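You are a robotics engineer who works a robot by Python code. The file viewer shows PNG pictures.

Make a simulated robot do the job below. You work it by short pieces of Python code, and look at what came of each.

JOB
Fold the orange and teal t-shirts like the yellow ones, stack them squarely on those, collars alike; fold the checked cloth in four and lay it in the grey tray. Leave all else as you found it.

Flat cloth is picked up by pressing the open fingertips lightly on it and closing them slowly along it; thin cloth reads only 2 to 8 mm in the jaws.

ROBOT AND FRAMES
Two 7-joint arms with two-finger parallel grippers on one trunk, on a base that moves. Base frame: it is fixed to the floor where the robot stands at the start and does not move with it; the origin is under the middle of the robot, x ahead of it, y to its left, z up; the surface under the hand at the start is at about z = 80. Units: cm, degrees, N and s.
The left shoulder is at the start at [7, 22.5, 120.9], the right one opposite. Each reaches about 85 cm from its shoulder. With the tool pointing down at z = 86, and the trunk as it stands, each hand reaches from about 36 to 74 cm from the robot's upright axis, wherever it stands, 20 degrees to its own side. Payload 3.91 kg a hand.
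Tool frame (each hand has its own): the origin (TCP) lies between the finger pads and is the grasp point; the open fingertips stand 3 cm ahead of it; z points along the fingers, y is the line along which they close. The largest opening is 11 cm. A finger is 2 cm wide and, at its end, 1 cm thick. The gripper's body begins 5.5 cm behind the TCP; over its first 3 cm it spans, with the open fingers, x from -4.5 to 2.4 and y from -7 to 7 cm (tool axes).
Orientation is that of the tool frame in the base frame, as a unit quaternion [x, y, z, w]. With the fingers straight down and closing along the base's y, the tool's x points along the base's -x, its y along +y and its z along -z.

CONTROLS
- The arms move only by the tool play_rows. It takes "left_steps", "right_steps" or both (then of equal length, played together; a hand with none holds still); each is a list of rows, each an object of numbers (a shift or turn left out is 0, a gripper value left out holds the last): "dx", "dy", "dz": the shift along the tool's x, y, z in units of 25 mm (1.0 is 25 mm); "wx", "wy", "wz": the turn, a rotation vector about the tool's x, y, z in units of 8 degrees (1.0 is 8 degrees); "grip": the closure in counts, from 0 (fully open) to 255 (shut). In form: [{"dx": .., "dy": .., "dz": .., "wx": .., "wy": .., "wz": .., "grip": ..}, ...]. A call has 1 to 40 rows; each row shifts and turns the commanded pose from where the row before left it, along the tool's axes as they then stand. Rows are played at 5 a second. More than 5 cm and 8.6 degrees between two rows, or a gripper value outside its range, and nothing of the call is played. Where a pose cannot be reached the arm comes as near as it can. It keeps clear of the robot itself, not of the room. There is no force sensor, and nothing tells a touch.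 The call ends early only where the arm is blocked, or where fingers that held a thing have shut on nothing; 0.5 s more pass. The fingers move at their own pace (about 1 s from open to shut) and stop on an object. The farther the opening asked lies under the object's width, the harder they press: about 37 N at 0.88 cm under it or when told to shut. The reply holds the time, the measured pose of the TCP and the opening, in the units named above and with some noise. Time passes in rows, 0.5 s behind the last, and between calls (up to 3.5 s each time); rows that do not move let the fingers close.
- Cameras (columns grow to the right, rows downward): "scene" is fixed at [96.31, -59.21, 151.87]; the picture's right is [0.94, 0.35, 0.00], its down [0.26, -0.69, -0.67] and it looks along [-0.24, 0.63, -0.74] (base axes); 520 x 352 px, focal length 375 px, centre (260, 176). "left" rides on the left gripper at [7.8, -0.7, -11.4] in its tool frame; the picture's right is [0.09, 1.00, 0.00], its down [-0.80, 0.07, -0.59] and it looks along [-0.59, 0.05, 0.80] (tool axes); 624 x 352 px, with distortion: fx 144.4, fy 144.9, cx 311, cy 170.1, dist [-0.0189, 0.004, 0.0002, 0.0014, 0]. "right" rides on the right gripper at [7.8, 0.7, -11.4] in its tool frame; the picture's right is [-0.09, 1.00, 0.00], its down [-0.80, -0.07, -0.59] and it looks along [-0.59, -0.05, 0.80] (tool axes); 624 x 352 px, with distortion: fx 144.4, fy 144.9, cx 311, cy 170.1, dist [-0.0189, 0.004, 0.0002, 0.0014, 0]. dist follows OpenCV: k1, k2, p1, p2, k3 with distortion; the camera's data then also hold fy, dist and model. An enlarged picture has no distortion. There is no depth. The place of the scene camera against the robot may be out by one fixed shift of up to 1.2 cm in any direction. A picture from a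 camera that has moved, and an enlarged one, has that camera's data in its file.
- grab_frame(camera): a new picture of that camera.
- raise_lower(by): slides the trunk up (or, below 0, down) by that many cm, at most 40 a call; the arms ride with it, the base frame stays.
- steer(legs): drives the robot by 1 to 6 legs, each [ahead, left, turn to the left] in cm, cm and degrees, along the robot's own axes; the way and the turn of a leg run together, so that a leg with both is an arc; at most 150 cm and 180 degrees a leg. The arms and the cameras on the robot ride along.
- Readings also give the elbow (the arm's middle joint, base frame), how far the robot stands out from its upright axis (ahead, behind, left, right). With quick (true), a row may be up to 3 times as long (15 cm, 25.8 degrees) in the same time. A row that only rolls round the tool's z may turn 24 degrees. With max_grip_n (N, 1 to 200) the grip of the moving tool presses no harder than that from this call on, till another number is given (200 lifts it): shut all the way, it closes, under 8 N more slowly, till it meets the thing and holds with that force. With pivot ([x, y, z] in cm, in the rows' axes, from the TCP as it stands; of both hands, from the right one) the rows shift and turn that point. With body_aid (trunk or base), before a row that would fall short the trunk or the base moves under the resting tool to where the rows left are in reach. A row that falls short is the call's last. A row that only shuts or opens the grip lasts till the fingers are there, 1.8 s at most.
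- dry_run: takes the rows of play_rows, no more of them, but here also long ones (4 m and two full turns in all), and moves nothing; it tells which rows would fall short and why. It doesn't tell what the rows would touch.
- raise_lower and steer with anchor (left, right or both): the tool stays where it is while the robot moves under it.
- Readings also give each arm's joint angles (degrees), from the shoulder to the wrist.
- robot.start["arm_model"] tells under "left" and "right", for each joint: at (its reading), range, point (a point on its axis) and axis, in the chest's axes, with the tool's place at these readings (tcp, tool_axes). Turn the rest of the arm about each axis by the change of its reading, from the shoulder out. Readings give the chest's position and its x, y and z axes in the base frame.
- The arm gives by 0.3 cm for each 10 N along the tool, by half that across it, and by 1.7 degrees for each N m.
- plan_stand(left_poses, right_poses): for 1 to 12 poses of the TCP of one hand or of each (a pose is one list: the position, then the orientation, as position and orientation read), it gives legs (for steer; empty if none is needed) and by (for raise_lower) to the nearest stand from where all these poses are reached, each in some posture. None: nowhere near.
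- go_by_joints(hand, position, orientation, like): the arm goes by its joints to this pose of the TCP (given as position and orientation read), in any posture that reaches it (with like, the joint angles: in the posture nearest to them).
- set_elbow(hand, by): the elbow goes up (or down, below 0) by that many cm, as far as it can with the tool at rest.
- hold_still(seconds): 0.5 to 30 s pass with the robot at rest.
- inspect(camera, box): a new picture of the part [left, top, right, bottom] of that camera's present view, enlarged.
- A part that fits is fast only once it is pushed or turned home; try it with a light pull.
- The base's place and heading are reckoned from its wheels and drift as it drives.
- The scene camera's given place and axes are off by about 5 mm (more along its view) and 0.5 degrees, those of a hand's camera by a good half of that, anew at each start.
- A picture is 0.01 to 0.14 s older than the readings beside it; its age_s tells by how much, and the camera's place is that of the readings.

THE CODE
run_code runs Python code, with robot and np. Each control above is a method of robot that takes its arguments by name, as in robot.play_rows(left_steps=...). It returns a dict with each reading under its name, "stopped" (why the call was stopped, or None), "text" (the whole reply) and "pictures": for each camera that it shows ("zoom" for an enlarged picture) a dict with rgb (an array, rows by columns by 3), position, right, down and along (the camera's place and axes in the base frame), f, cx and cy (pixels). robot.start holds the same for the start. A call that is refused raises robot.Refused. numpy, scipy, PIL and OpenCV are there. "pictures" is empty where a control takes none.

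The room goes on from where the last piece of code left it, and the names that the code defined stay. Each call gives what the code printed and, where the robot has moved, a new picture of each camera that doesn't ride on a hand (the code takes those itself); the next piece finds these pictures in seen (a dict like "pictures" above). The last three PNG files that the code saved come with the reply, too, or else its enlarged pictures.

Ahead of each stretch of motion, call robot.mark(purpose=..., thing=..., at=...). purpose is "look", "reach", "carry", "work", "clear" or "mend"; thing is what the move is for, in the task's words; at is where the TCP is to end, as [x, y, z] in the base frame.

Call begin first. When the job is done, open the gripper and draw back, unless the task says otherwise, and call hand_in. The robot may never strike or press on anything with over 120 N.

Request:
begin()

```text
The code runs in /workdir/runs/start0.
t: 0.0
left_position: [46.71, 29.32, 99.21]
left_orientation: [-0.001, 1.0, 0.0, 0.0]
left_finger_gap: 11.0
left_joint angles: [127.6, 53.2, -129.7, 106.9, -75.8, 17.9, 138.4]
left_elbow: [23.0, 45.6, 131.6]
right_position: [50.17, -10.18, 95.94]
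right_orientation: [0.001, 1.0, 0.0, 0.0]
right_finger_gap: 11.0
right_joint angles: [107.0, 25.5, -110.0, 93.6, -76.4, 14.3, 157.3]
right_elbow: [33.9, -33.7, 128.4]
trunk travel left (down, up): [-70.4, 23.6]
robot x, y, heading: [0.09, -0.06, -0.2]
stands out: [55.0, 26.0, 54.0, 41.0]
chest position: [0.53, 0.11, 120.84]
chest axes: [[1.0, 0.0, -0.0044], [0.0, 1.0, -0.0009], [0.0044, 0.0009, 1.0]]
at 0 s; pictures: scene
```

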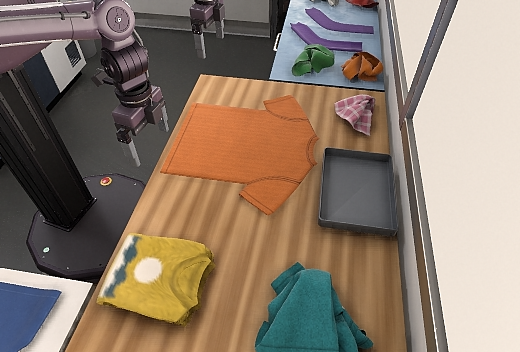

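```python
import json
print(robot.start.keys())
for k,v in robot.start.items():
    if k not in('pictures',): print(k, v)
from PIL import Image
def save(p,name,scale=1):
    im=Image.fromarray(np.asarray(p['rgb']).astype(np.uint8))
    if scale!=1: im=im.resize((int(im.width*scale),int(im.height*scale)),Image.LANCZOS)
    im.save(name)
for c in ['scene','left','right']:
    r=robot.grab_frame(camera=c)
    p=r['pictures'][c]
    print(c,{k:v for k,v in p.items() if k!='rgb'})
    save(p,f'{c}.png',2)
```

```text
dict_keys(['stopped', 'text', 't', 'left_position', 'left_orientation', 'left_finger_gap', 'left_joint angles', 'left_elbow', 'right_position', 'right_orientation', 'right_finger_gap', 'right_joint angles', 'right_elbow', 'trunk travel left (down, up)', 'robot x, y, heading', 'stands out', 'chest position', 'chest axes', 'pictures', 'arm_model'])
stopped None
text t: 0.0
left_position: [46.71, 29.32, 99.21]
left_orientation: [-0.001, 1.0, 0.0, 0.0]
left_finger_gap: 11.0
left_joint angles: [127.6, 53.2, -129.7, 106.9, -75.8, 17.9, 138.4]
left_elbow: [23.0, 45.6, 131.6]
right_position: [50.17, -10.18, 95.94]
right_orientation: [0.001, 1.0, 0.0, 0.0]
right_finger_gap: 11.0
right_joint angles: [107.0, 25.5, -110.0, 93.6, -76.4, 14.3, 157.3]
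right_elbow: [33.9, -33.7, 128.4]
trunk travel left (down, up): [-70.4, 23.6]
robot x, y, heading: [0.09, -0.06, -0.2]
stands out: [55.0, 26.0, 54.0, 41.0]
chest position: [0.53, 0.11, 120.84]
chest axes: [[1.0, 0.0, -0.0044], [0.0, 1.0, -0.0009], [0.0044, 0.0009, 1.0]]
t 0.0
left_position [46.71, 29.32, 99.21]
left_orientation [-0.001, 1.0, 0.0, 0.0]
left_finger_gap 11.0
left_joint angles [127.6, 53.2, -129.7, 106.9, -75.8, 17.9, 138.4]
left_elbow [23.0, 45.6, 131.6]
right_position [50.17, -10.18, 95.94]
right_orientation [0.001, 1.0, 0.0, 0.0]
right_finger_gap 11.0
right_joint angles [107.0, 25.5, -110.0, 93.6, -76.4, 14.3, 157.3]
right_elbow [33.9, -33.7, 128.4]
trunk travel left (down, up) [-70.4, 23.6]
robot x, y, heading [0.09, -0.06, -0.2]
stands out [55.0, 26.0, 54.0, 41.0]
chest position [0.53, 0.11, 120.84]
chest axes [[1.0, 0.0, -0.0044], [0.0, 1.0, -0.0009], [0.0044, 0.0009, 1.0]]
arm_model {'left': {'at': [127.56, 53.18, -129.72, 106.86, -75.76, 17.93, 138.44], 'range': [[-66.0, 170.0], [-23.0, 147.0], [-147.0, 147.0], [2.0, 144.0], [-84.0, 84.0], [-115.0, 115.0], [-172.0, 172.0]], 'point': [[6.47, 15.39, 0.06], [6.47, 22.39, 0.07], [10.73, 29.59, 3.38], [22.43, 45.48, 10.86], [43.89, 27.56, 4.96], [45.67, 29.11, -2.16], [45.72, 29.12, -7.66]], 'axis': [[0.0, -1.0, -0.0009], [-0.6131, -0.0007, 0.79], [-0.4735, -0.8002, -0.3681], [0.0673, 0.3838, -0.9209], [-0.7078, -0.6322, -0.3152], [-0.665, 0.7468, -0.0044], [-0.0087, -0.0019, 1.0]], 'slides': [False, False, False, False, False, False, False], 'tcp': [45.84, 29.14, -21.16], 'tool_axes': [[-1.0, -0.0022, -0.0087], [-0.0022, 1.0, 0.0019], [0.0087, 0.0019, -1.0]]}, 'right': {'at': [106.98, 25.49, -110.02, 93.62, -76.41, 14.3, 157.26], 'range': [[-66.0, 170.0], [-23.0, 147.0], [-147.0, 147.0], [2.0, 144.0], [-84.0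, 84.0], [-115.0, 115.0], [-172.0, 172.0]], 'point': [[6.47, -15.61, 0.03], [6.47, -22.61, 0.03], [14.23, -26.48, 2.43], [33.31, -33.83, 7.62], [47.41, -9.68, 1.78], [49.18, -10.38, -5.47], [49.22, -10.38, -10.97]], 'axis': [[0.0, -1.0, -0.0009], [0.2962, 0.0008, -0.9551], [0.8621, -0.4306, 0.267], [-0.1376, 0.3081, 0.9413], [0.8912, -0.3762, 0.2534], [0.3878, 0.9217, 0.0046], [0.0079, 0.0017, -1.0]], 'slides': [False, False, False, False, False, False, False], 'tcp': [49.33, -10.35, -24.47], 'tool_axes': [[-1.0, 0.0015, -0.0079], [0.0014, 1.0, 0.0017], [0.0079, 0.0017, -1.0]]}}
scene {'position': array([ 96.31, -59.21, 151.87]), 'right': array([0.9351, 0.3543, 0.    ]), 'down': array([ 0.2624, -0.6927, -0.6718]), 'along': array([-0.238 ,  0.6282, -0.7407]), 'f': 374.7, 'cx': 260.0, 'cy': 176.0, 'age_s': 0.098}
left {'position': array([ 38.97,  28.62, 110.51]), 'right': array([-9.000e-02,  9.959e-01,  8.000e-04]), 'down': array([0.8003, 0.0718, 0.5953]), 'along': array([ 0.5927,  0.0542, -0.8035]), 'f': 144.4, 'cx': 311.0, 'cy': 170.1, 'fy': 144.9, 'dist': array([-0.0189,  0.004 ,  0.0002,  0.0014,  0.    ]), 'model': 'radial', 'age_s': 0.121}
right {'position': array([ 42.35,  -9.4 , 107.37]), 'right': array([8.96e-02, 9.96e-01, 6.00e-04]), 'down': array([ 0.8007, -0.0724,  0.5946]), 'along': array([ 0.5923, -0.0528, -0.804 ]), 'f': 144.4, 'cx': 311.0, 'cy': 170.1, 'fy': 144.9, 'dist': array([-0.0189,  0.004 ,  0.0002,  0.0014,  0.    ]), 'model': 'radial', 'age_s': 0.111}
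at 0 s; pictures: scene.png, left.png, right.png
```

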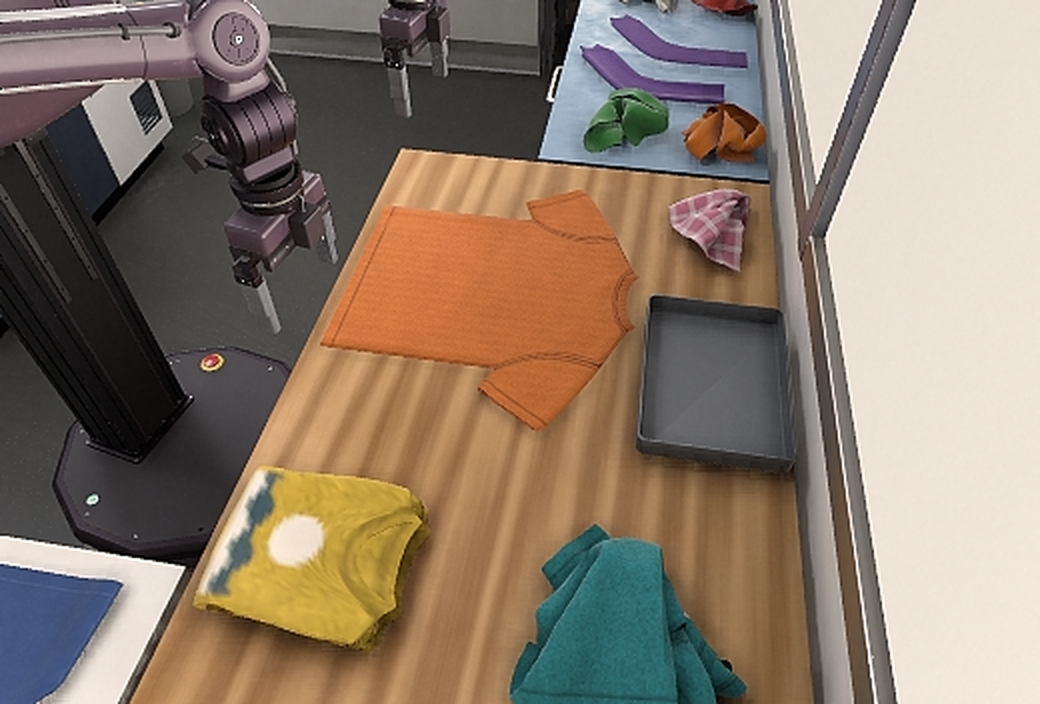

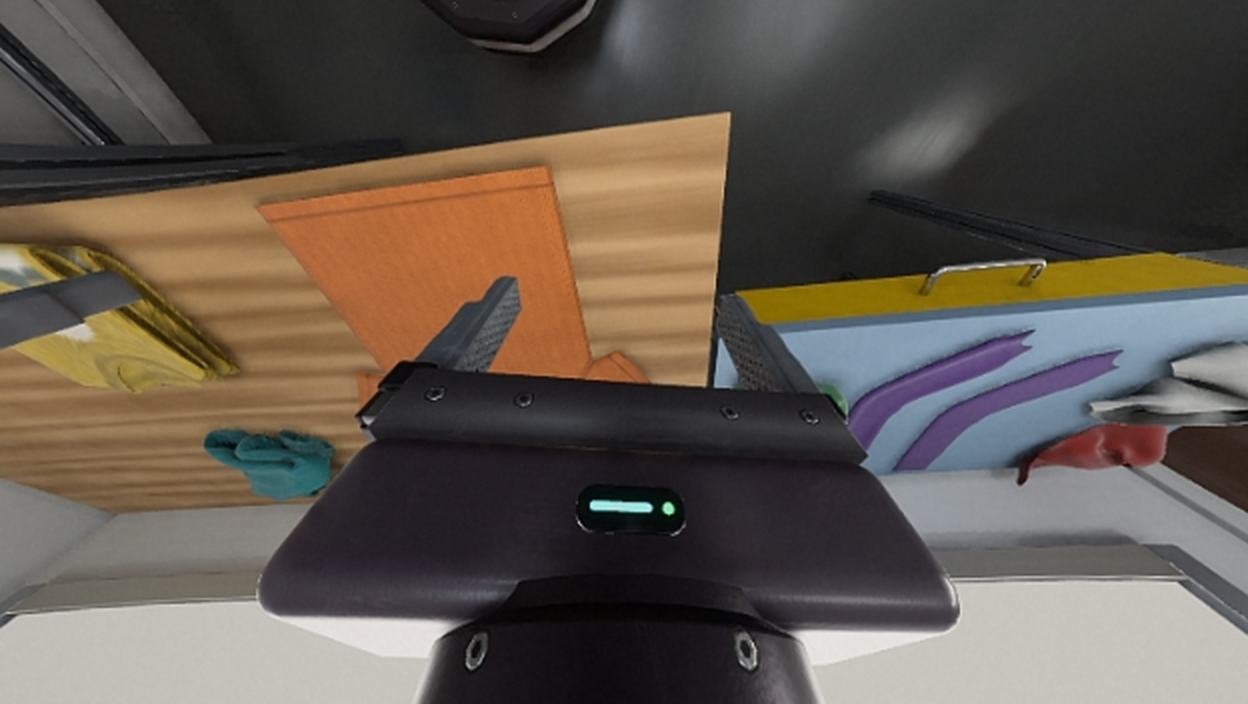

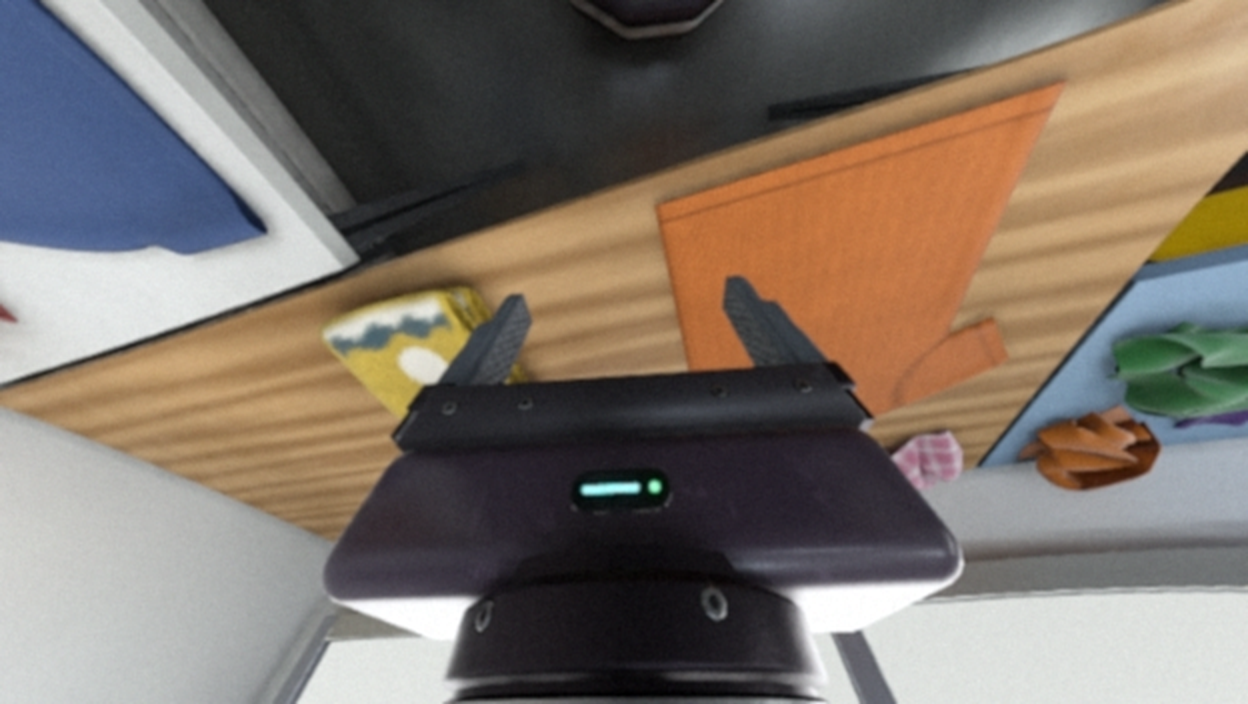

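```python
import cv2
from PIL import ImageDraw
from scipy.spatial.transform import Rotation as R
def proj(p,P):
    P=np.asarray(P,float); d=P-np.asarray(p['position'])
    x=d@np.asarray(p['right']); y=d@np.asarray(p['down']); z=d@np.asarray(p['along'])
    z=np.where(z<1e-3,np.nan,z)
    x=x/z; y=y/z
    if 'dist' in p and p['dist'] is not None:
        k1,k2,p1,p2,k3=p['dist']; r2=x*x+y*y
        s=1+k1*r2+k2*r2*r2+k3*r2**3
        x,y=x*s+2*p1*x*y+p2*(r2+2*x*x), y*s+p1*(r2+2*y*y)+2*p2*x*y
    return np.stack([p['f']*x+p['cx'],p.get('fy',p['f'])*y+p['cy']],-1)
def ray(p,u,v):
    x=(u-p['cx'])/p['f']; y=(v-p['cy'])/p.get('fy',p['f'])
    if 'dist' in p and p['dist'] is not None:
        q=cv2.undistortPointsIter(np.array([[[x,y]]],float),np.eye(3),np.array(p['dist'],float),None,None,(3,50,1e-9))[0,0]; x,y=q
    d=x*np.asarray(p['right'])+y*np.asarray(p['down'])+np.asarray(p['along'])
    return d/np.linalg.norm(d)
def back(p,u,v,z=80.):
    d=ray(p,u,v); o=np.asarray(p['position']); return o+d*(z-o[2])/d[2]
def tri(obs):
    A=np.zeros((3,3)); b=np.zeros(3)
    for p,u,v in obs:
        d=ray(p,u,v); M=np.eye(3)-np.outer(d,d); A+=M; b+=M@np.asarray(p['position'])
    P=np.linalg.solve(A,b)
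    return P,[round(float(np.linalg.norm(np.cross(ray(p,u,v),P-p['position']))),2) for p,u,v in obs]
def top(p,name,x0=35,x1=115,y0=-75,y1=45,z=80.,s=10,grid=10,pts=None):
    # picture: up = +x, left = +y
    ys=y1-(np.arange(int((y1-y0)*s))+.5)/s; xs=x1-(np.arange(int((x1-x0)*s))+.5)/s
    Y,X=np.meshgrid(ys,xs)
    uv=proj(p,np.stack([X,Y,np.full_like(X,z)],-1))
    uv=np.nan_to_num(uv,nan=-1e4).astype(np.float32)
    im=cv2.remap(np.asarray(p['rgb']).astype(np.uint8),uv[...,0]-0.5*0,uv[...,1]-0.5*0,cv2.INTER_CUBIC)
    im=Image.fromarray(im); d=ImageDraw.Draw(im,'RGBA')
    if grid:
        for x in range(int(np.ceil(x0/grid)*grid),int(x1)+1,grid):
            d.line([(0,(x1-x)*s),(im.width,(x1-x)*s)],fill=(255,255,255,70)); d.text((2,(x1-x)*s+1),f'x{x}',fill=(255,255,0,255))
        for y in range(int(np.ceil(y0/grid)*grid),int(y1)+1,grid):
            d.line([((y1-y)*s,0),((y1-y)*s,im.height)],fill=(255,255,255,70)); d.text(((y1-y)*s+2,2),f'y{y}',fill=(255,255,0,255))
    if pts is not None:
        for q in pts:
            a,b=(y1-q[1])*s,(x1-q[0])*s; d.ellipse([a-3,b-3,a+3,b+3],outline=(0,0,255,255))
    if name: im.save(name)
    return im
S0=robot.grab_frame(camera='scene')['pictures']['scene']
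L0=robot.grab_frame(camera='left')['pictures']['left']
R0=robot.grab_frame(camera='right')['pictures']['right']
top(S0,'top.png',x0=25,x1=115,y0=-80,y1=50)
z=robot.inspect(camera='scene',box=[85,220,225,335]); Zy=z['pictures']['zoom']; print({k:v for k,v in Zy.items() if k!='rgb'},Zy['rgb'].shape)
save(Zy,'zy.png')
z=robot.inspect(camera='left',box=[0,105,130,205]); Zy2=z['pictures']['zoom']; save(Zy2,'zy2.png')
```

```text
{'position': array([ 96.31, -59.21, 151.87]), 'right': array([0.9351, 0.3543, 0.    ]), 'down': array([ 0.2624, -0.6927, -0.6718]), 'along': array([-0.238 ,  0.6282, -0.7407]), 'f': 1146.8, 'cx': 581.4, 'cy': -134.7, 'age_s': 0.098} (352, 520, 3)
at 0 s; pictures: top.png, zy.png, zy2.png
```

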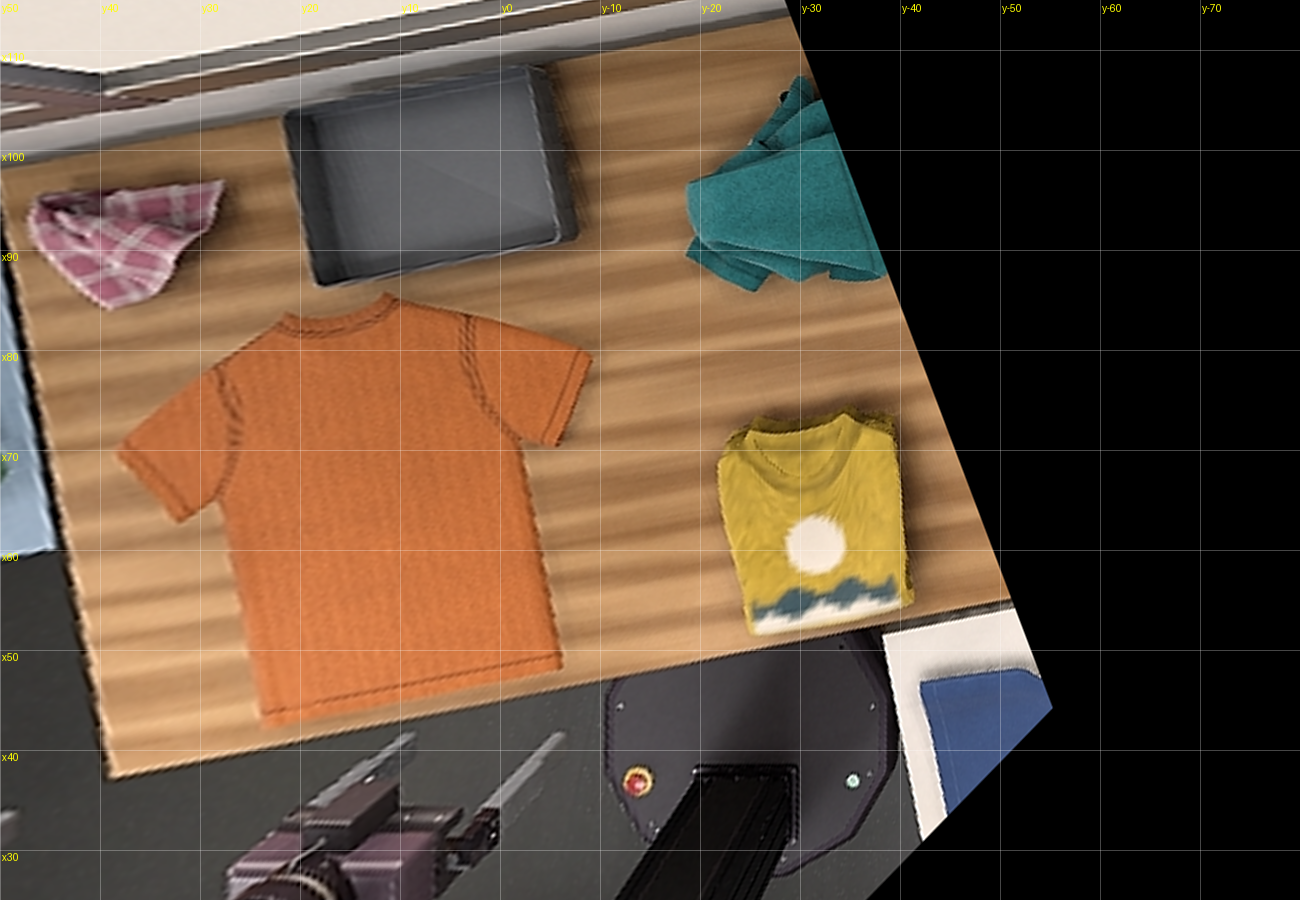

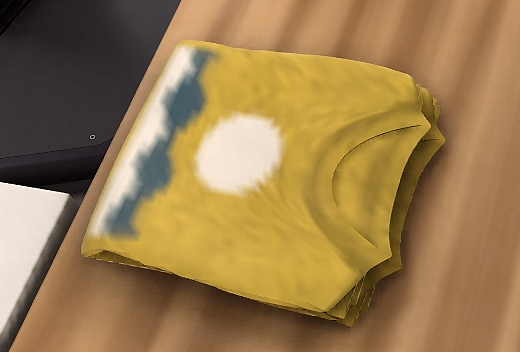

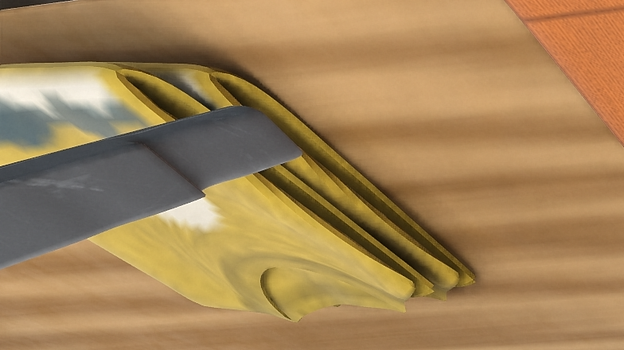

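```python
def zoom(cam,box,name=None,scale=2):
    p=robot.inspect(camera=cam,box=[int(b) for b in box])['pictures']['zoom']
    if name: save(p,name,scale)
    return p
Za=zoom('scene',[225,85,345,220],'a.png')
Zb=zoom('scene',[245,255,385,352],'b.png')
Zc=zoom('scene',[320,85,390,140],'c.png')
```

```text
at 0 s; pictures: a.png, b.png, c.png
```

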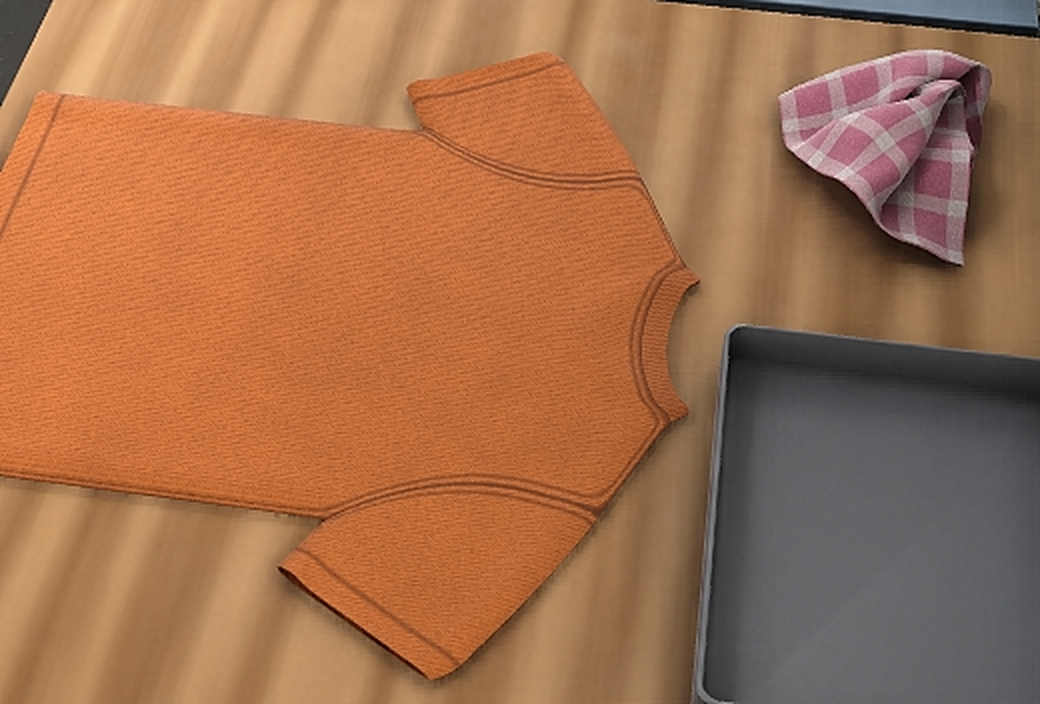

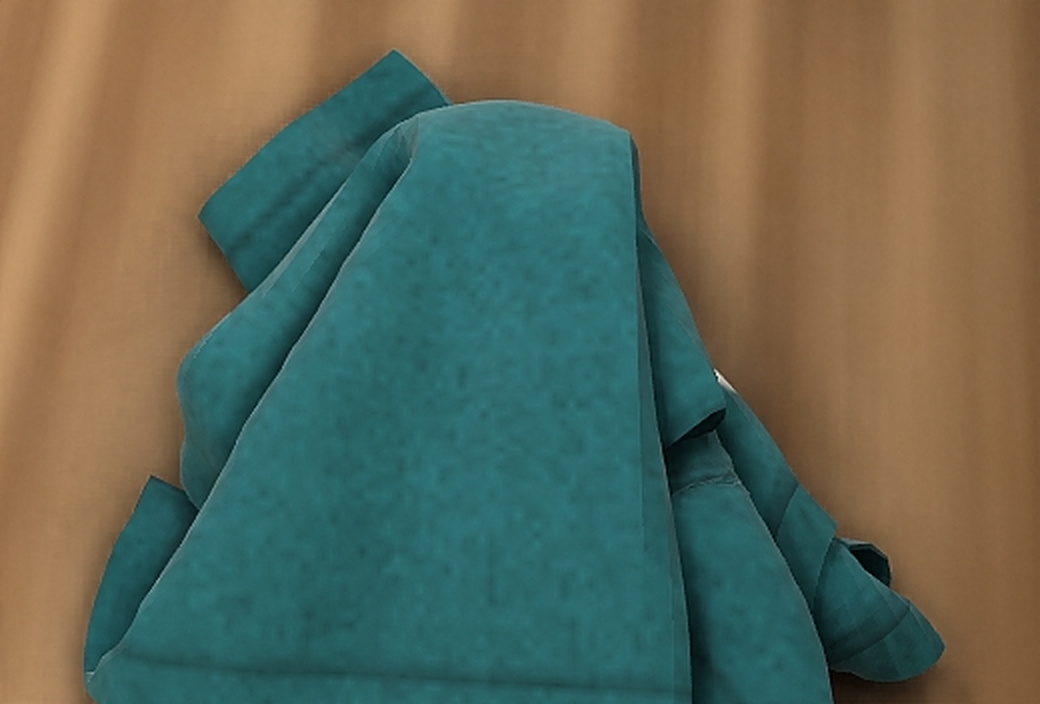

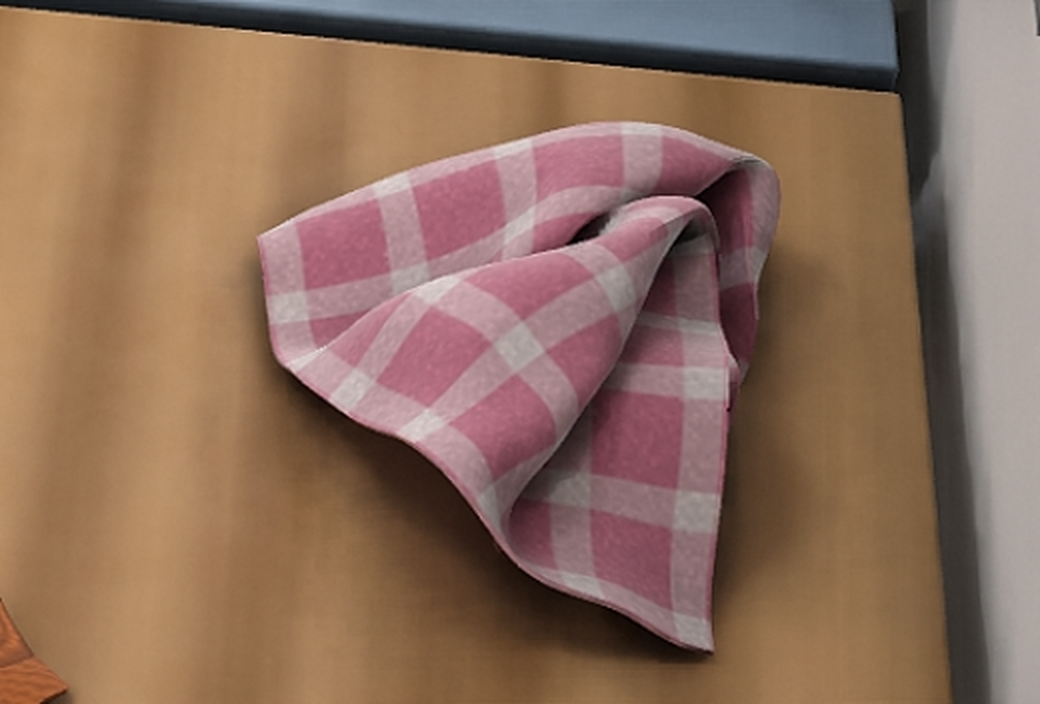

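```python
Zd=zoom('left',[90,200,180,260],'a.png')
Ze=zoom('right',[150,130,280,215],'b.png')
Zf=zoom('scene',[150,280,230,335],'c.png')
```

```text
at 0 s; pictures: a.png, b.png, c.png
```

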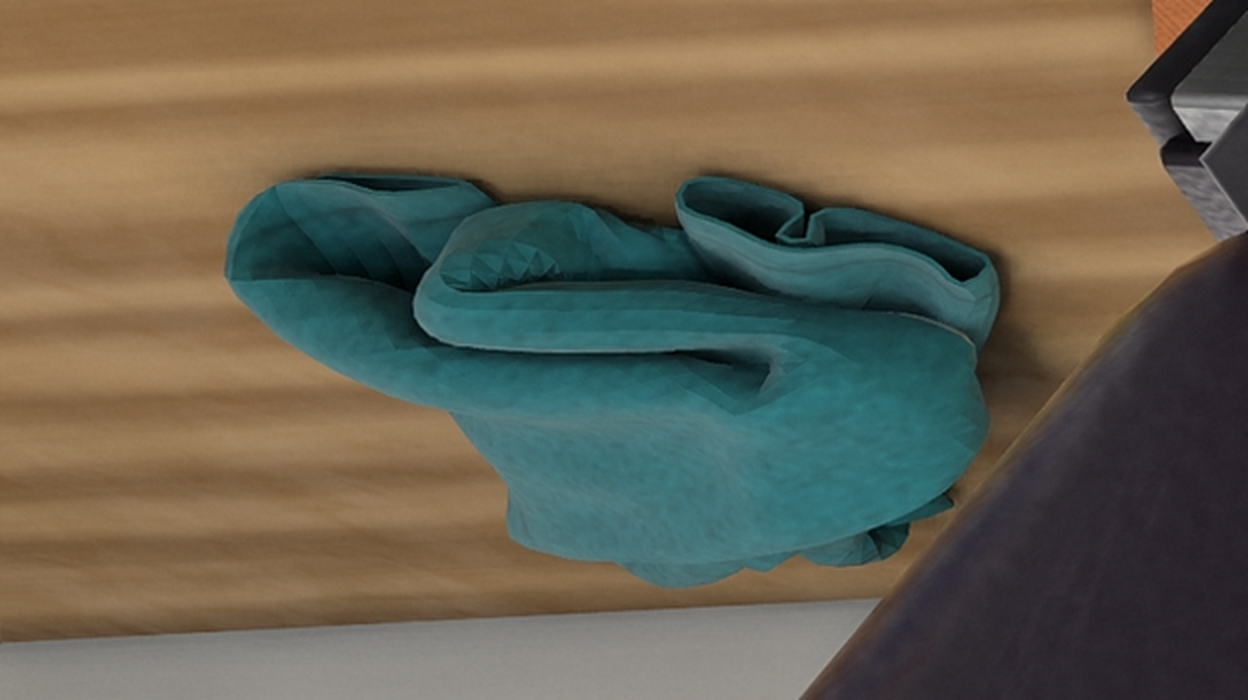

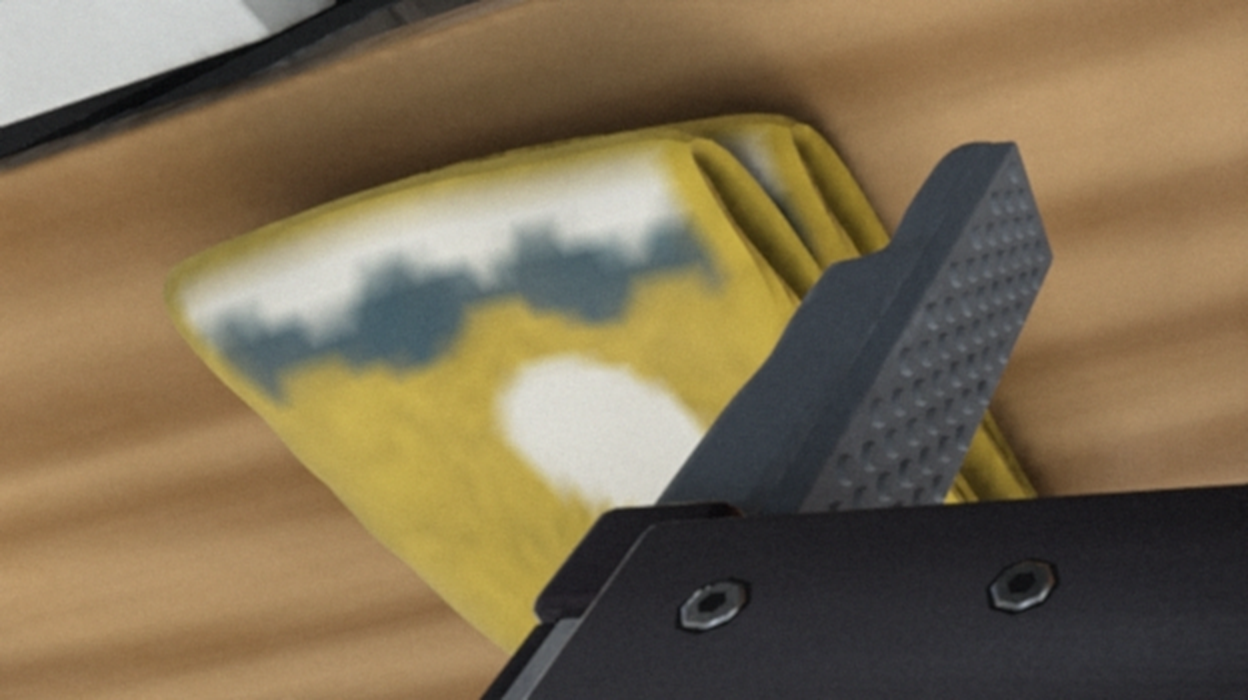

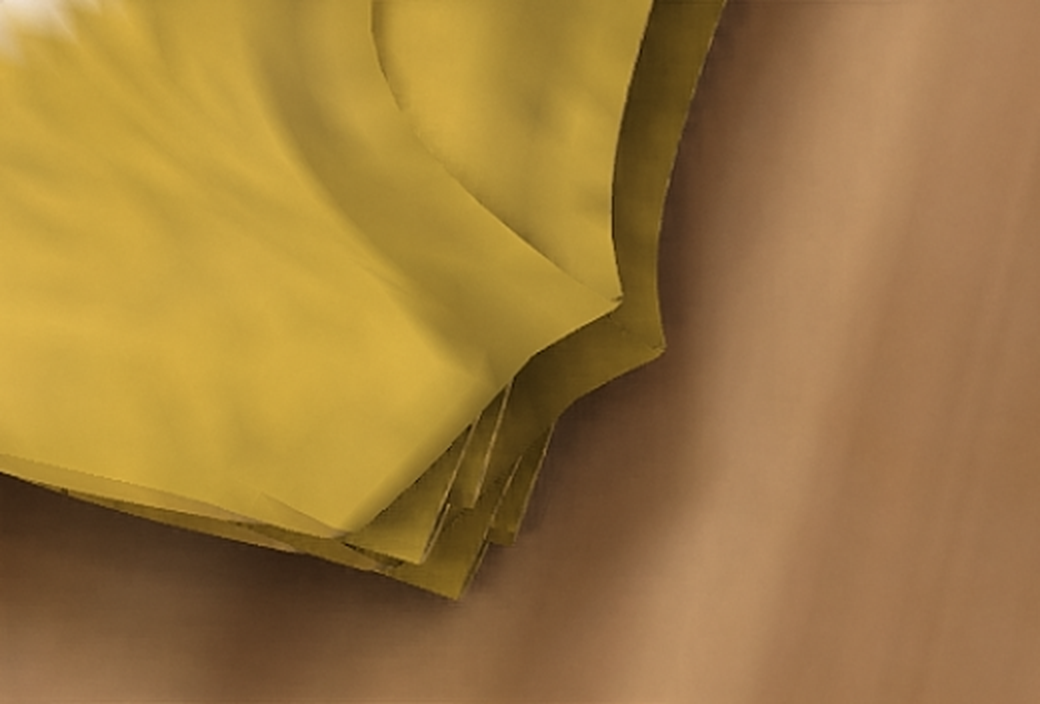

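```python
print('hemL',tri([(S0,387/2,207/2),(L0,549/2,167/2),(R0,1064/2,82/2)]))
print('hemR',tri([(S0,323/2,345/2),(L0,258/2,207/2),(R0,657/2,207/2)]))
print('hemL LR',tri([(L0,549/2,167/2),(R0,1064/2,82/2)]))
print('hemR LR',tri([(L0,258/2,207/2),(R0,657/2,207/2)]))
print('table corner',tri([(S0,401/2,149/2),(L0,731/2,112/2)]))
print('sleeve L lower',tri([(Za,408/2,88/2),(L0,615/2,351/2),(R0,995/2,319/2)]))
for u,v in [(387/2,207/2),(323/2,345/2),(401/2,149/2)]: print(back(S0,u,v,80))
for u,v in [(549/2,167/2),(258/2,207/2),(731/2,112/2)]: print(back(L0,u,v,80))
for u,v in [(1064/2,82/2),(657/2,207/2)]: print(back(R0,u,v,80))
# yellow: collar tips
print('collar tip +y',tri([(Zy,431,125),(Zy2,406,311)]))
print('collar tip -y',tri([(Zy,391,258),(Zy2,298,321)]))
print('sun',tri([(Zy,238,153),(Ze,605/2,440/2)]))
print('near right corner',tri([(Zy,82,255),(Ze,168/2,285/2)]))
print('near left corner',tri([(Zy,183,41),(Ze,690/2,138/2),(Zy2,118,67)]))
a=top(L0,None,x0=35,x1=85,y0=-50,y1=45,s=10); b=top(R0,None,x0=35,x1=85,y0=-50,y1=45,s=10)
im=Image.new('RGB',(a.width,a.height*2)); im.paste(a,(0,0)); im.paste(b,(0,a.height)); im.save('a.png')
```

```text
hemL (array([42.63680632, 22.47196315, 80.13840402]), [0.49, 0.28, 0.24])
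hemR (array([48.42998857, -6.64629217, 80.17933719]), [0.51, 0.27, 0.26])
hemL LR (array([42.46618254, 22.248052  , 80.08997709]), [0.01, 0.01])
hemR LR (array([48.23265883, -6.84384506, 80.203951  ]), [0.0, 0.0])
table corner (array([37.42492069, 37.7578027 , 80.32241279]), [0.41, 0.41])
sleeve L lower (array([63.09092033, 30.25470778, 80.68067728]), [0.53, 0.43, 0.25])
[42.79673953 23.09073083 80.        ]
[48.72442387 -6.21617542 80.        ]
[37.45160128 38.49722857 80.        ]
[42.46865397 22.22873863 80.        ]
[48.2911115  -7.08181224 80.        ]
[37.07735871 37.60346476 80.        ]
[42.47435421 22.35394562 80.        ]
[48.28063651 -6.82432257 80.        ]
collar tip +y (array([ 72.79488588, -26.6567929 ,  83.076981  ]), [0.36, 0.36])
collar tip -y (array([ 74.57180789, -35.85959035,  83.19850131]), [0.31, 0.31])
sun (array([ 61.96817425, -33.20044893,  83.37437879]), [0.36, 0.36])
near right corner (array([ 56.36414588, -42.3202941 ,  82.71882405]), [0.28, 0.28])
near left corner (array([ 53.32505169, -26.91381073,  83.19855981]), [0.45, 0.22, 0.24])
at 0 s; pictures: a.png
```

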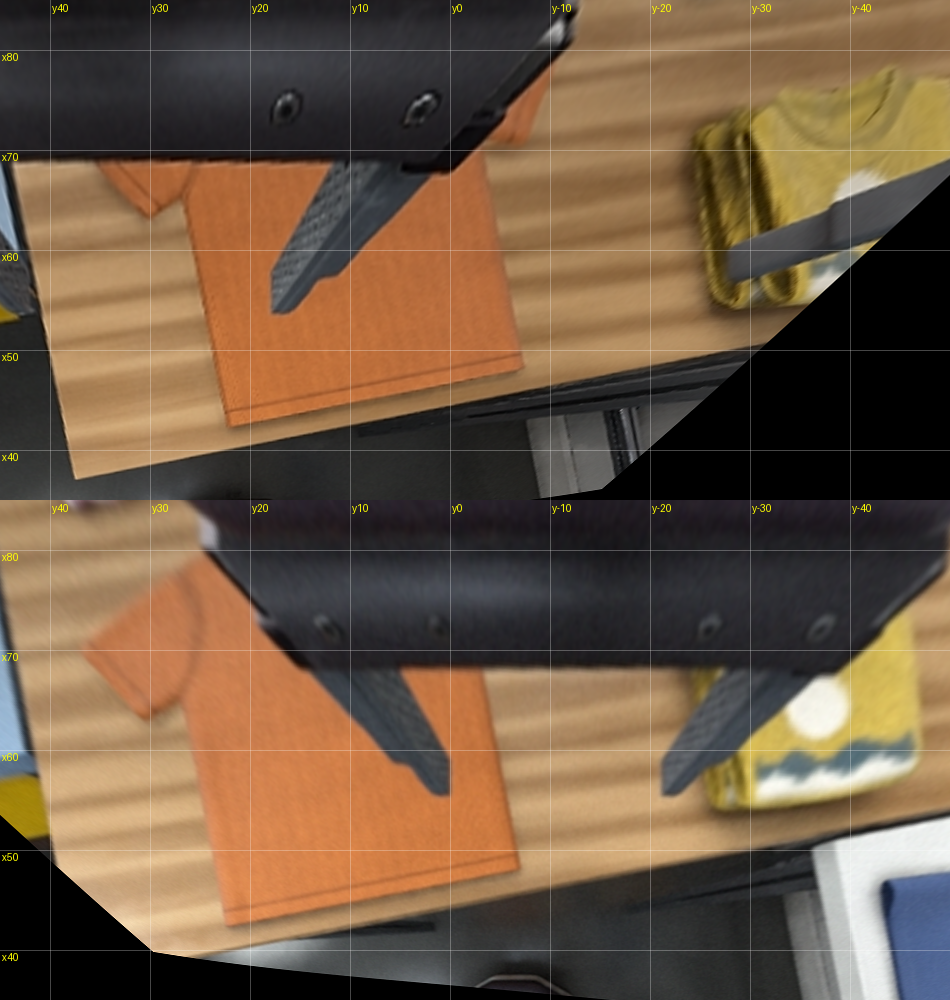

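```python
import os
print(os.cpu_count())
TH=np.radians(11.2)
RT=R.from_euler('z',TH).as_matrix()
def B(p): return RT@np.asarray(p,float)      # table -> base
def T(p): return RT.T@np.asarray(p,float)    # base -> table
SOFF=np.array([-0.38,-0.75,0.])
def tcam(p,scene=False):
    q=dict(p)
    pos=np.asarray(p['position'],float)+(SOFF if scene else 0)
    q['position']=T(pos)
    for k in('right','down','along'): q[k]=T(p[k])
    return q
def snap(c): return tcam(robot.grab_frame(camera=c)['pictures'][c],c=='scene')
def zoomt(c,box,name=None,scale=2):
    p=robot.inspect(camera=c,box=[int(b) for b in box])['pictures']['zoom']
    if name: save(p,name,scale)
    return tcam(p,c=='scene')
def zoomat(c,P,r=15,name=None,scale=2,cam=None):
    p=cam or snap(c); P=np.asarray(P,float)
    uv=proj(p,np.array([P+[a,b,0] for a in(-r,r) for b in(-r,r)]))
    H,W=p['rgb'].shape[:2]
    box=[max(0,np.nanmin(uv[:,0])),max(0,np.nanmin(uv[:,1])),min(W,np.nanmax(uv[:,0])),min(H,np.nanmax(uv[:,1]))]
    return zoomt(c,box,name,scale)
AM=robot.start['arm_model']
def fk(h,q,full=False):
    m=AM[h]; Rm=np.eye(3); t=np.zeros(3); pts=[];axs=[]
    for i in range(7):
        a=np.array(m['axis'][i]); a/=np.linalg.norm(a); p=np.array(m['point'][i])
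        pts.append(Rm@p+t); axs.append(Rm@a)
        Ri=R.from_rotvec(a*np.radians(q[i]-m['at'][i])).as_matrix()
        t=Rm@(p-Ri@p)+t; Rm=Rm@Ri
    P=Rm@np.array(m['tcp'])+t; Rt=Rm@np.array(m['tool_axes']).T
    return (P,Rt,np.array(pts),np.array(axs)) if full else (P,Rt)
def ik(h,P,Rt,q0,n=80):
    q=np.array(q0,float); rg=np.array(AM[h]['range'])
    lo,hi=rg[:,0]+2,rg[:,1]-2
    for it in range(n):
        p,r,pts,axs=fk(h,q,True)
        e=np.r_[P-p,20*R.from_matrix(Rt@r.T).as_rotvec()]
        if np.linalg.norm(e)<0.03: break
        J=np.r_[np.cross(axs,p-pts).T,20*axs.T]
        for _ in range(3):
            dq=np.degrees(J.T@np.linalg.solve(J@J.T+4*np.eye(6),e))
            bad=((q<=lo)&(dq<0))|((q>=hi)&(dq>0))
            if not bad.any(): break
            J[:,bad]=0
        dq*=min(1,12/max(1e-9,abs(dq).max()))
        q=np.clip(q+dq,lo,hi)
    return q,np.linalg.norm(e)
DOWN=np.diag([-1.,1,-1])
def ori(yaw=0,lean=(0,0)):
    # yaw about the vertical; lean = degrees the hand's body leans toward +u, +v (table frame)
    return R.from_rotvec(np.radians([-lean[1],lean[0],0])).as_matrix()@R.from_euler('z',yaw,degrees=True).as_matrix()@DOWN
for yaw in (0,180,90,-90):
  print('left hand, yaw',yaw)
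  for x in range(80,25,-5):
    s=''
    for y in range(30,-31,-6):
        q0=np.array(AM['left']['at']); 
        best=9
        for j7 in (138,0,-120):
            q0[6]=j7; q,e=ik('left',np.array([x,y,83-120.84]),ori(yaw),q0,40)
            best=min(best,e)
            if e<0.1: break
        s+=(f'{q[6]:5.0f}' if best<0.1 else '    .')
    print(x,s)
top(tcam(S0,True),'top.png',x0=35,x1=112,y0=-65,y1=35,s=12,grid=5)
```

```text
2
left hand, yaw 0
80     .    .    .    .    .    .    .    .    .    .    .
75     .    .    .    .    .    .    .    .    .    .    .
70     .    .    .    .    .    .    .    .    .    .    .
65   122  127  132  137    .    .    .    .    .    .    .
60   127  133  139  143  146  148    .    .    .    .    .
55   132  139  145  150  154  157  157    .    .    .    .
50   135  143  150  157  161  165  166  163    .    .    .
45   137  147  155  162  168  170  170  166    .    .    .
40   139  150  160  168  170  170  170  169    .    .    .
35   140  152  164  170 -170 -169 -166 -164    .    .    .
30   139  155  169    . -168 -162 -158 -157    .    .    .
left hand, yaw 180
80     .    .    .    .    .    .    .    .    .    .    .
75     .    .    .    .    .    .    .    .    .    .    .
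70     .    .    .    .    .    .    .    .    .    .    .
65   -54  -46  -41  -39    .    .    .    .    .    .    .
60   -45  -37  -30  -24  -19  -19    .    .    .    .    .
55   -42  -33  -25  -17  -10   -6   -4    .    .    .    .
50   -40  -30  -21  -12   -4    1    5  -17    .    .    .
45   -39  -28  -17   -8   -1    5    9    6    .    .    .
40   -39  -27  -14   -4    3    9   14   15    .    .    .
35   -40  -25  -11   -0    8   15   19   22   -2    .    .
30   -41  -24   -7    5   15   21   26   27    7    .    .
left hand, yaw 90
80     .    .    .    .    .    .    .    .    .    .    .
75     .    .    .    .    .    .    .    .    .    .    .
70     .    .    .    .    .    .    .    .    .    .    .
65   149  159  164  162  154  136    .    .    .    .    .
60  -135 -127 -120  170 -109 -109  168    .    .    .    .
55  -132  136  144  155  170  170  170    .    .    .    .
50  -130  119  127  138  150  160  160 -107    .    .    .
45  -129  108  118  128  -95  154  158  149    .    .    .
40  -129  104  114  124  -89  -84  161  160    .    .    .
35  -130  105  117  127  137  -78  -74  168  154    .    .
30  -131  101  119  134  -77  -71  -67  170  170    .    .
left hand, yaw -90
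80     .    .    .    .    .    .    .    .    .    .    .
75     .    .    .    .    .    .    .    .    .    .    .
70     .    .    .    .    .    .    .    .    .    .    .
65    36   44   49   50    .    .    .    .    .    .    .
60    45   53   58   63   67   71    .    .    .    .    .
55    48   55   62   68   72   76   78    .    .    .    .
50    50   58   65   72   77   82   84   73    .    .    .
45    51   60   69   76   83   87   91   92    .    .    .
40    51   63   73   81   88   94   97   99    .    .    .
35    51   64   76   87   95  100  104  106   88    .    .
30    49   66   81   93  102  108  111  113   97    .    .
at 0 s; pictures: top.png
```

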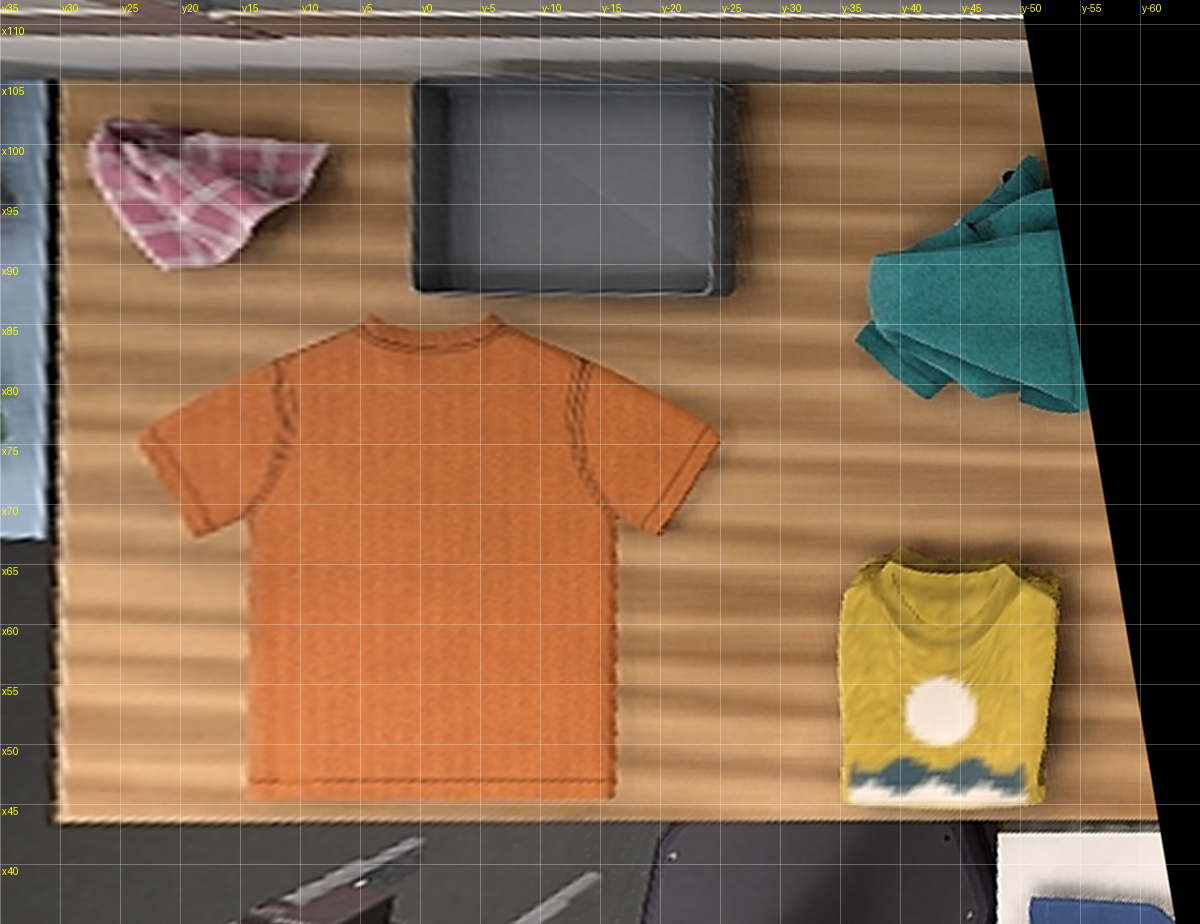

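```python
def reach(h,P,Rt,dz=0):
    q0=np.array(AM[h]['at']); best=(None,9)
    for j7 in (-30,100):
        q0[6]=j7; q,e=ik(h,np.array(P)-[0.5,0,120.84+dz],Rt,q0,60)
        if e<best[1]: best=(q,e)
        if e<0.1: break
    return best
for dz in (8,0,-6,-12):
    out=[]
    for y,z,lean in [(22,83,(0,0)),(7,83,(0,0)),(-6,83,(0,0)),(-6,83,(0,-15)),(7,95,(0,0)),(7,83,(-20,0)),(7,83,(20,0)),(12,120,(0,0))]:
        xm=None
        for x in range(78,30,-1):
            if reach('left',[x,y,z],ori(180,lean),dz)[1]<0.1: xm=x;break
        out.append(xm)
    print(dz,out)
def pose(p,Rt): return [float(a) for a in B(p)]+[float(a) for a in R.from_matrix(RT@Rt).as_quat()]
r=robot.plan_stand(left_poses=[pose([74.5,21,83],ori(180)),pose([74.5,-6,83],ori(180)),pose([49,-14,83],ori(180)),pose([49,-5,83],ori(180,(0,35)))],
 right_poses=[pose([74.5,-23,83],ori(180)),pose([74.5,4,83],ori(180)),pose([49,12,83],ori(180)),pose([49,3,83],ori(180,(0,-35)))])
print(r)
```

```text
8 [64, 62, 54, 55, 65, 69, 53, 63]
0 [66, 64, 57, 49, 66, 72, 55, 58]
-6 [67, 65, 59, 50, 65, 73, 56, 52]
-12 [67, 66, 60, 50, 64, 74, 56, None]
{'stopped': None, 'text': 'legs: [[22.5, 7.5, 0.0]]\nby: -10.0', 'legs': [[22.5, 7.5, 0.0]], 'by': -10.0, 'pictures': {}}
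at 0 s; pictures: scene
```

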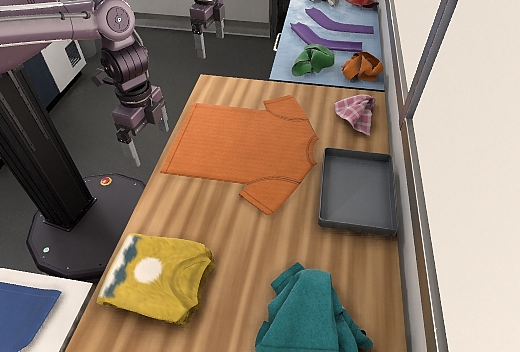

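```python
from scipy.interpolate import PchipInterpolator
LAST={}
def meas(h,r=None):
    r=r or LAST['r']
    Rt=RT.T@R.from_quat(r[h+'_orientation']).as_matrix()
    return T(r[h+'_position']),Rt
def tipof(p,Rt): return p+3*Rt[:,2]
def params(Rt,yaw_near=0):
    b=-Rt[:,2]; ax=np.cross([0,0,1.],b); s=np.linalg.norm(ax); a=np.arctan2(s,b[2])
    rv=ax/s*a if s>1e-9 else np.zeros(3)
    Y=R.from_rotvec(-rv).as_matrix()@Rt@DOWN.T
    yaw=np.degrees(np.arctan2(Y[1,0],Y[0,0])); yaw+=360*round((yaw_near-yaw)/360)
    return yaw,np.degrees(rv[1]),-np.degrees(rv[0])
ST={'left':np.array([0,0,0,0,0,0,11.]),'right':np.array([0,0,0,0,0,0,11.])}  # tip u,v,z, yaw, lean u, lean v, gap
def sync(hs=('left','right'),dyaw=0):
    for h in hs:
        p,Rt=meas(h); ST[h][:3]=tipof(p,Rt); ST[h][3:6]=params(Rt,ST[h][3]+dyaw)
def pr(s):
    Rt=ori(s[3],s[4:6]); return s[:3]-3*Rt[:,2],Rt
def status(r=None):
    r=r or LAST['r']
    print('t',r['t'],'stopped',r['stopped'],'base',r.get('robot x, y, heading'),'chest z',r['chest position'][2])
    for h in('left','right'):
        p,Rt=meas(h,r)
        print(' ',h,'tip',np.round(tipof(p,Rt),2),'ang',np.round(params(Rt,ST[h][3]),1),'gap',r[h+'_finger_gap'],'| cmd',np.round(ST[h],2),'q',r[h+'_joint angles'])
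def K(t,p=None,yaw=None,lean=None,gap=None): return dict(t=t,p=p,yaw=yaw,lean=lean,gap=gap)
def traj(h,keys,n):
    s0=ST[h]; out=np.tile(s0,(n+1,1)); tt=np.arange(n+1)
    for name,idx in(('p',[0,1,2]),('yaw',[3]),('lean',[4,5]),('gap',[6])):
        ks=[(0,s0[idx])]+[(k['t'],np.atleast_1d(np.array(k[name],float))) for k in keys if k[name] is not None]
        if len(ks)==1: continue
        ts=np.array([k[0] for k in ks],float); vs=np.array([k[1] for k in ks])
        if name=='p':
            f=PchipInterpolator(np.r_[-1,ts,ts[-1]+1],np.r_[vs[:1],vs,vs[-1:]]); out[:,idx]=f(np.minimum(tt,ts[-1]))
        else:
            for j,i in enumerate(idx): out[:,i]=np.interp(tt,ts,vs[:,j])
    return out
def torows(S):
    rows=[]
    for a,b in zip(S[:-1],S[1:]):
        p0,R0_=pr(a); p1,R1_=pr(b)
        d=R0_.T@(p1-p0)/2.5; w=np.degrees(R.from_matrix(R0_.T@R1_).as_rotvec())/8
        rows.append(dict(dx=float(d[0]),dy=float(d[1]),dz=float(d[2]),wx=float(w[0]),wy=float(w[1]),wz=float(w[2]),grip=float(np.clip(255*(1-b[6]/11),0,255))))
    return rows
def play(SL=None,SR=None,dry=False,show=True,**kw):
    Ss={h:S for h,S in(('left',SL),('right',SR)) if S is not None}
    rows={h:torows(S) for h,S in Ss.items()}; n=len(next(iter(rows.values())))
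    for h,rr in rows.items():
        md=max(2.5*np.linalg.norm([r['dx'],r['dy'],r['dz']]) for r in rr); mw=max(8*np.linalg.norm([r['wx'],r['wy'],r['wz']]) for r in rr)
        if dry or md>5 or mw>8.6: print(h,'rows',n,'max step',round(md,2),'max turn',round(mw,2))
        if not dry and not kw.get('quick'): assert md<=5 and mw<=8.6
    if dry:
        k=int(np.ceil(n/40))
        r=robot.dry_run(**{h+'_steps':torows(np.r_[S[:-1:k],S[-1:]]) for h,S in Ss.items()}); print(r['text']); return r
    for i in range(0,n,40):
        r=robot.play_rows(**{h+'_steps':rr[i:i+40] for h,rr in rows.items()},**kw); LAST['r']=r
        for h,S in Ss.items(): ST[h]=S[min(n,i+40)].copy()
        if r['stopped']: print('STOPPED',r['text']); break
    if show: status()
    return r
def move(L=None,Rr=None,dry=False,**kw):
    n=int(max(k['t'] for k in (L or [])+(Rr or [])))
    return play(traj('left',L,n) if L else None,traj('right',Rr,n) if Rr else None,dry,**kw)
def mark(purpose,thing,p): robot.mark(purpose=purpose,thing=thing,at=[round(float(a),1) for a in B(p)])
def base():
    x,y,hd=LAST['r']['robot x, y, heading']; return T([x,y,0])[:2],hd-11.2
def drive(u,v,hd=0,**kw):
    p,h0=base(); d=np.array([u,v])-p; dth=np.radians(hd-h0); a=-np.radians(h0)-dth/2
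    sc=1 if abs(dth)<1e-4 else (dth/2)/np.sin(dth/2)
    leg=[float(sc*(np.cos(a)*d[0]-np.sin(a)*d[1])),float(sc*(np.sin(a)*d[0]+np.cos(a)*d[1])),float(hd-h0)]
    r=robot.steer(legs=[leg],**kw); LAST['r']=r; sync(dyaw=0 if kw else hd-h0); status(); print(base()); return r
LAST['r']=robot.start; sync()
mark('reach','orange t-shirt',[66,28,99])
r=drive(19.5,-1.15,0)
print(r['text'])
S1=snap('scene');L1=snap('left');R1=snap('right')
a=top(L1,None,x0=40,x1=92,y0=-55,y1=35,s=10,grid=5); b=top(R1,None,x0=40,x1=92,y0=-55,y1=35,s=10,grid=5)
im=Image.new('RGB',(a.width,a.height*2)); im.paste(a,(0,0)); im.paste(b,(0,a.height)); im.save('a.png')
```

```text
t 2.4 stopped None base [19.01, 2.7, 11.6] chest z 120.84
  left tip [65.92 28.53 96.14] ang [ 0.3  0.2 -0. ] gap 11.0 | cmd [ 6.592e+01  2.853e+01  9.614e+01  2.800e-01  2.300e-01 -2.000e-02
  1.100e+01] q [127.5, 53.1, -129.8, 106.6, -75.8, 18.1, 138.2]
  right tip [ 69.47 -11.01  92.87] ang [0.1 0.2 0.1] gap 11.0 | cmd [ 6.947e+01 -1.101e+01  9.287e+01  5.000e-02  2.400e-01  9.000e-02
  1.100e+01] q [106.9, 25.4, -110.0, 93.4, -76.5, 14.4, 157.2]
(array([19.17239025, -1.0438161 ]), 0.40000000000000036)
t: 2.4
left_position: [59.14, 40.79, 99.14]
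left_orientation: [-0.1, 0.995, 0.0, -0.002]
left_finger_gap: 11.0
left_joint angles: [127.5, 53.1, -129.8, 106.6, -75.8, 18.1, 138.2]
left_elbow: [32.6, 52.0, 131.6]
right_position: [70.3, 2.7, 95.87]
right_orientation: [-0.098, 0.995, -0.001, -0.002]
right_finger_gap: 11.0
right_joint angles: [106.9, 25.4, -110.0, 93.4, -76.5, 14.4, 157.2]
right_elbow: [58.9, -23.6, 128.3]
trunk travel left (down, up): [-70.4, 23.6]
robot x, y, heading: [19.01, 2.7, 11.6]
stands out: [55.0, 26.0, 54.0, 41.0]
chest position: [19.59, 3.0, 120.84]
chest axes: [[0.9804, 0.1969, -0.0053], [-0.1969, 0.9804, -0.001], [0.005, 0.002, 1.0]]
at 2 s; pictures: scene, a.png
```

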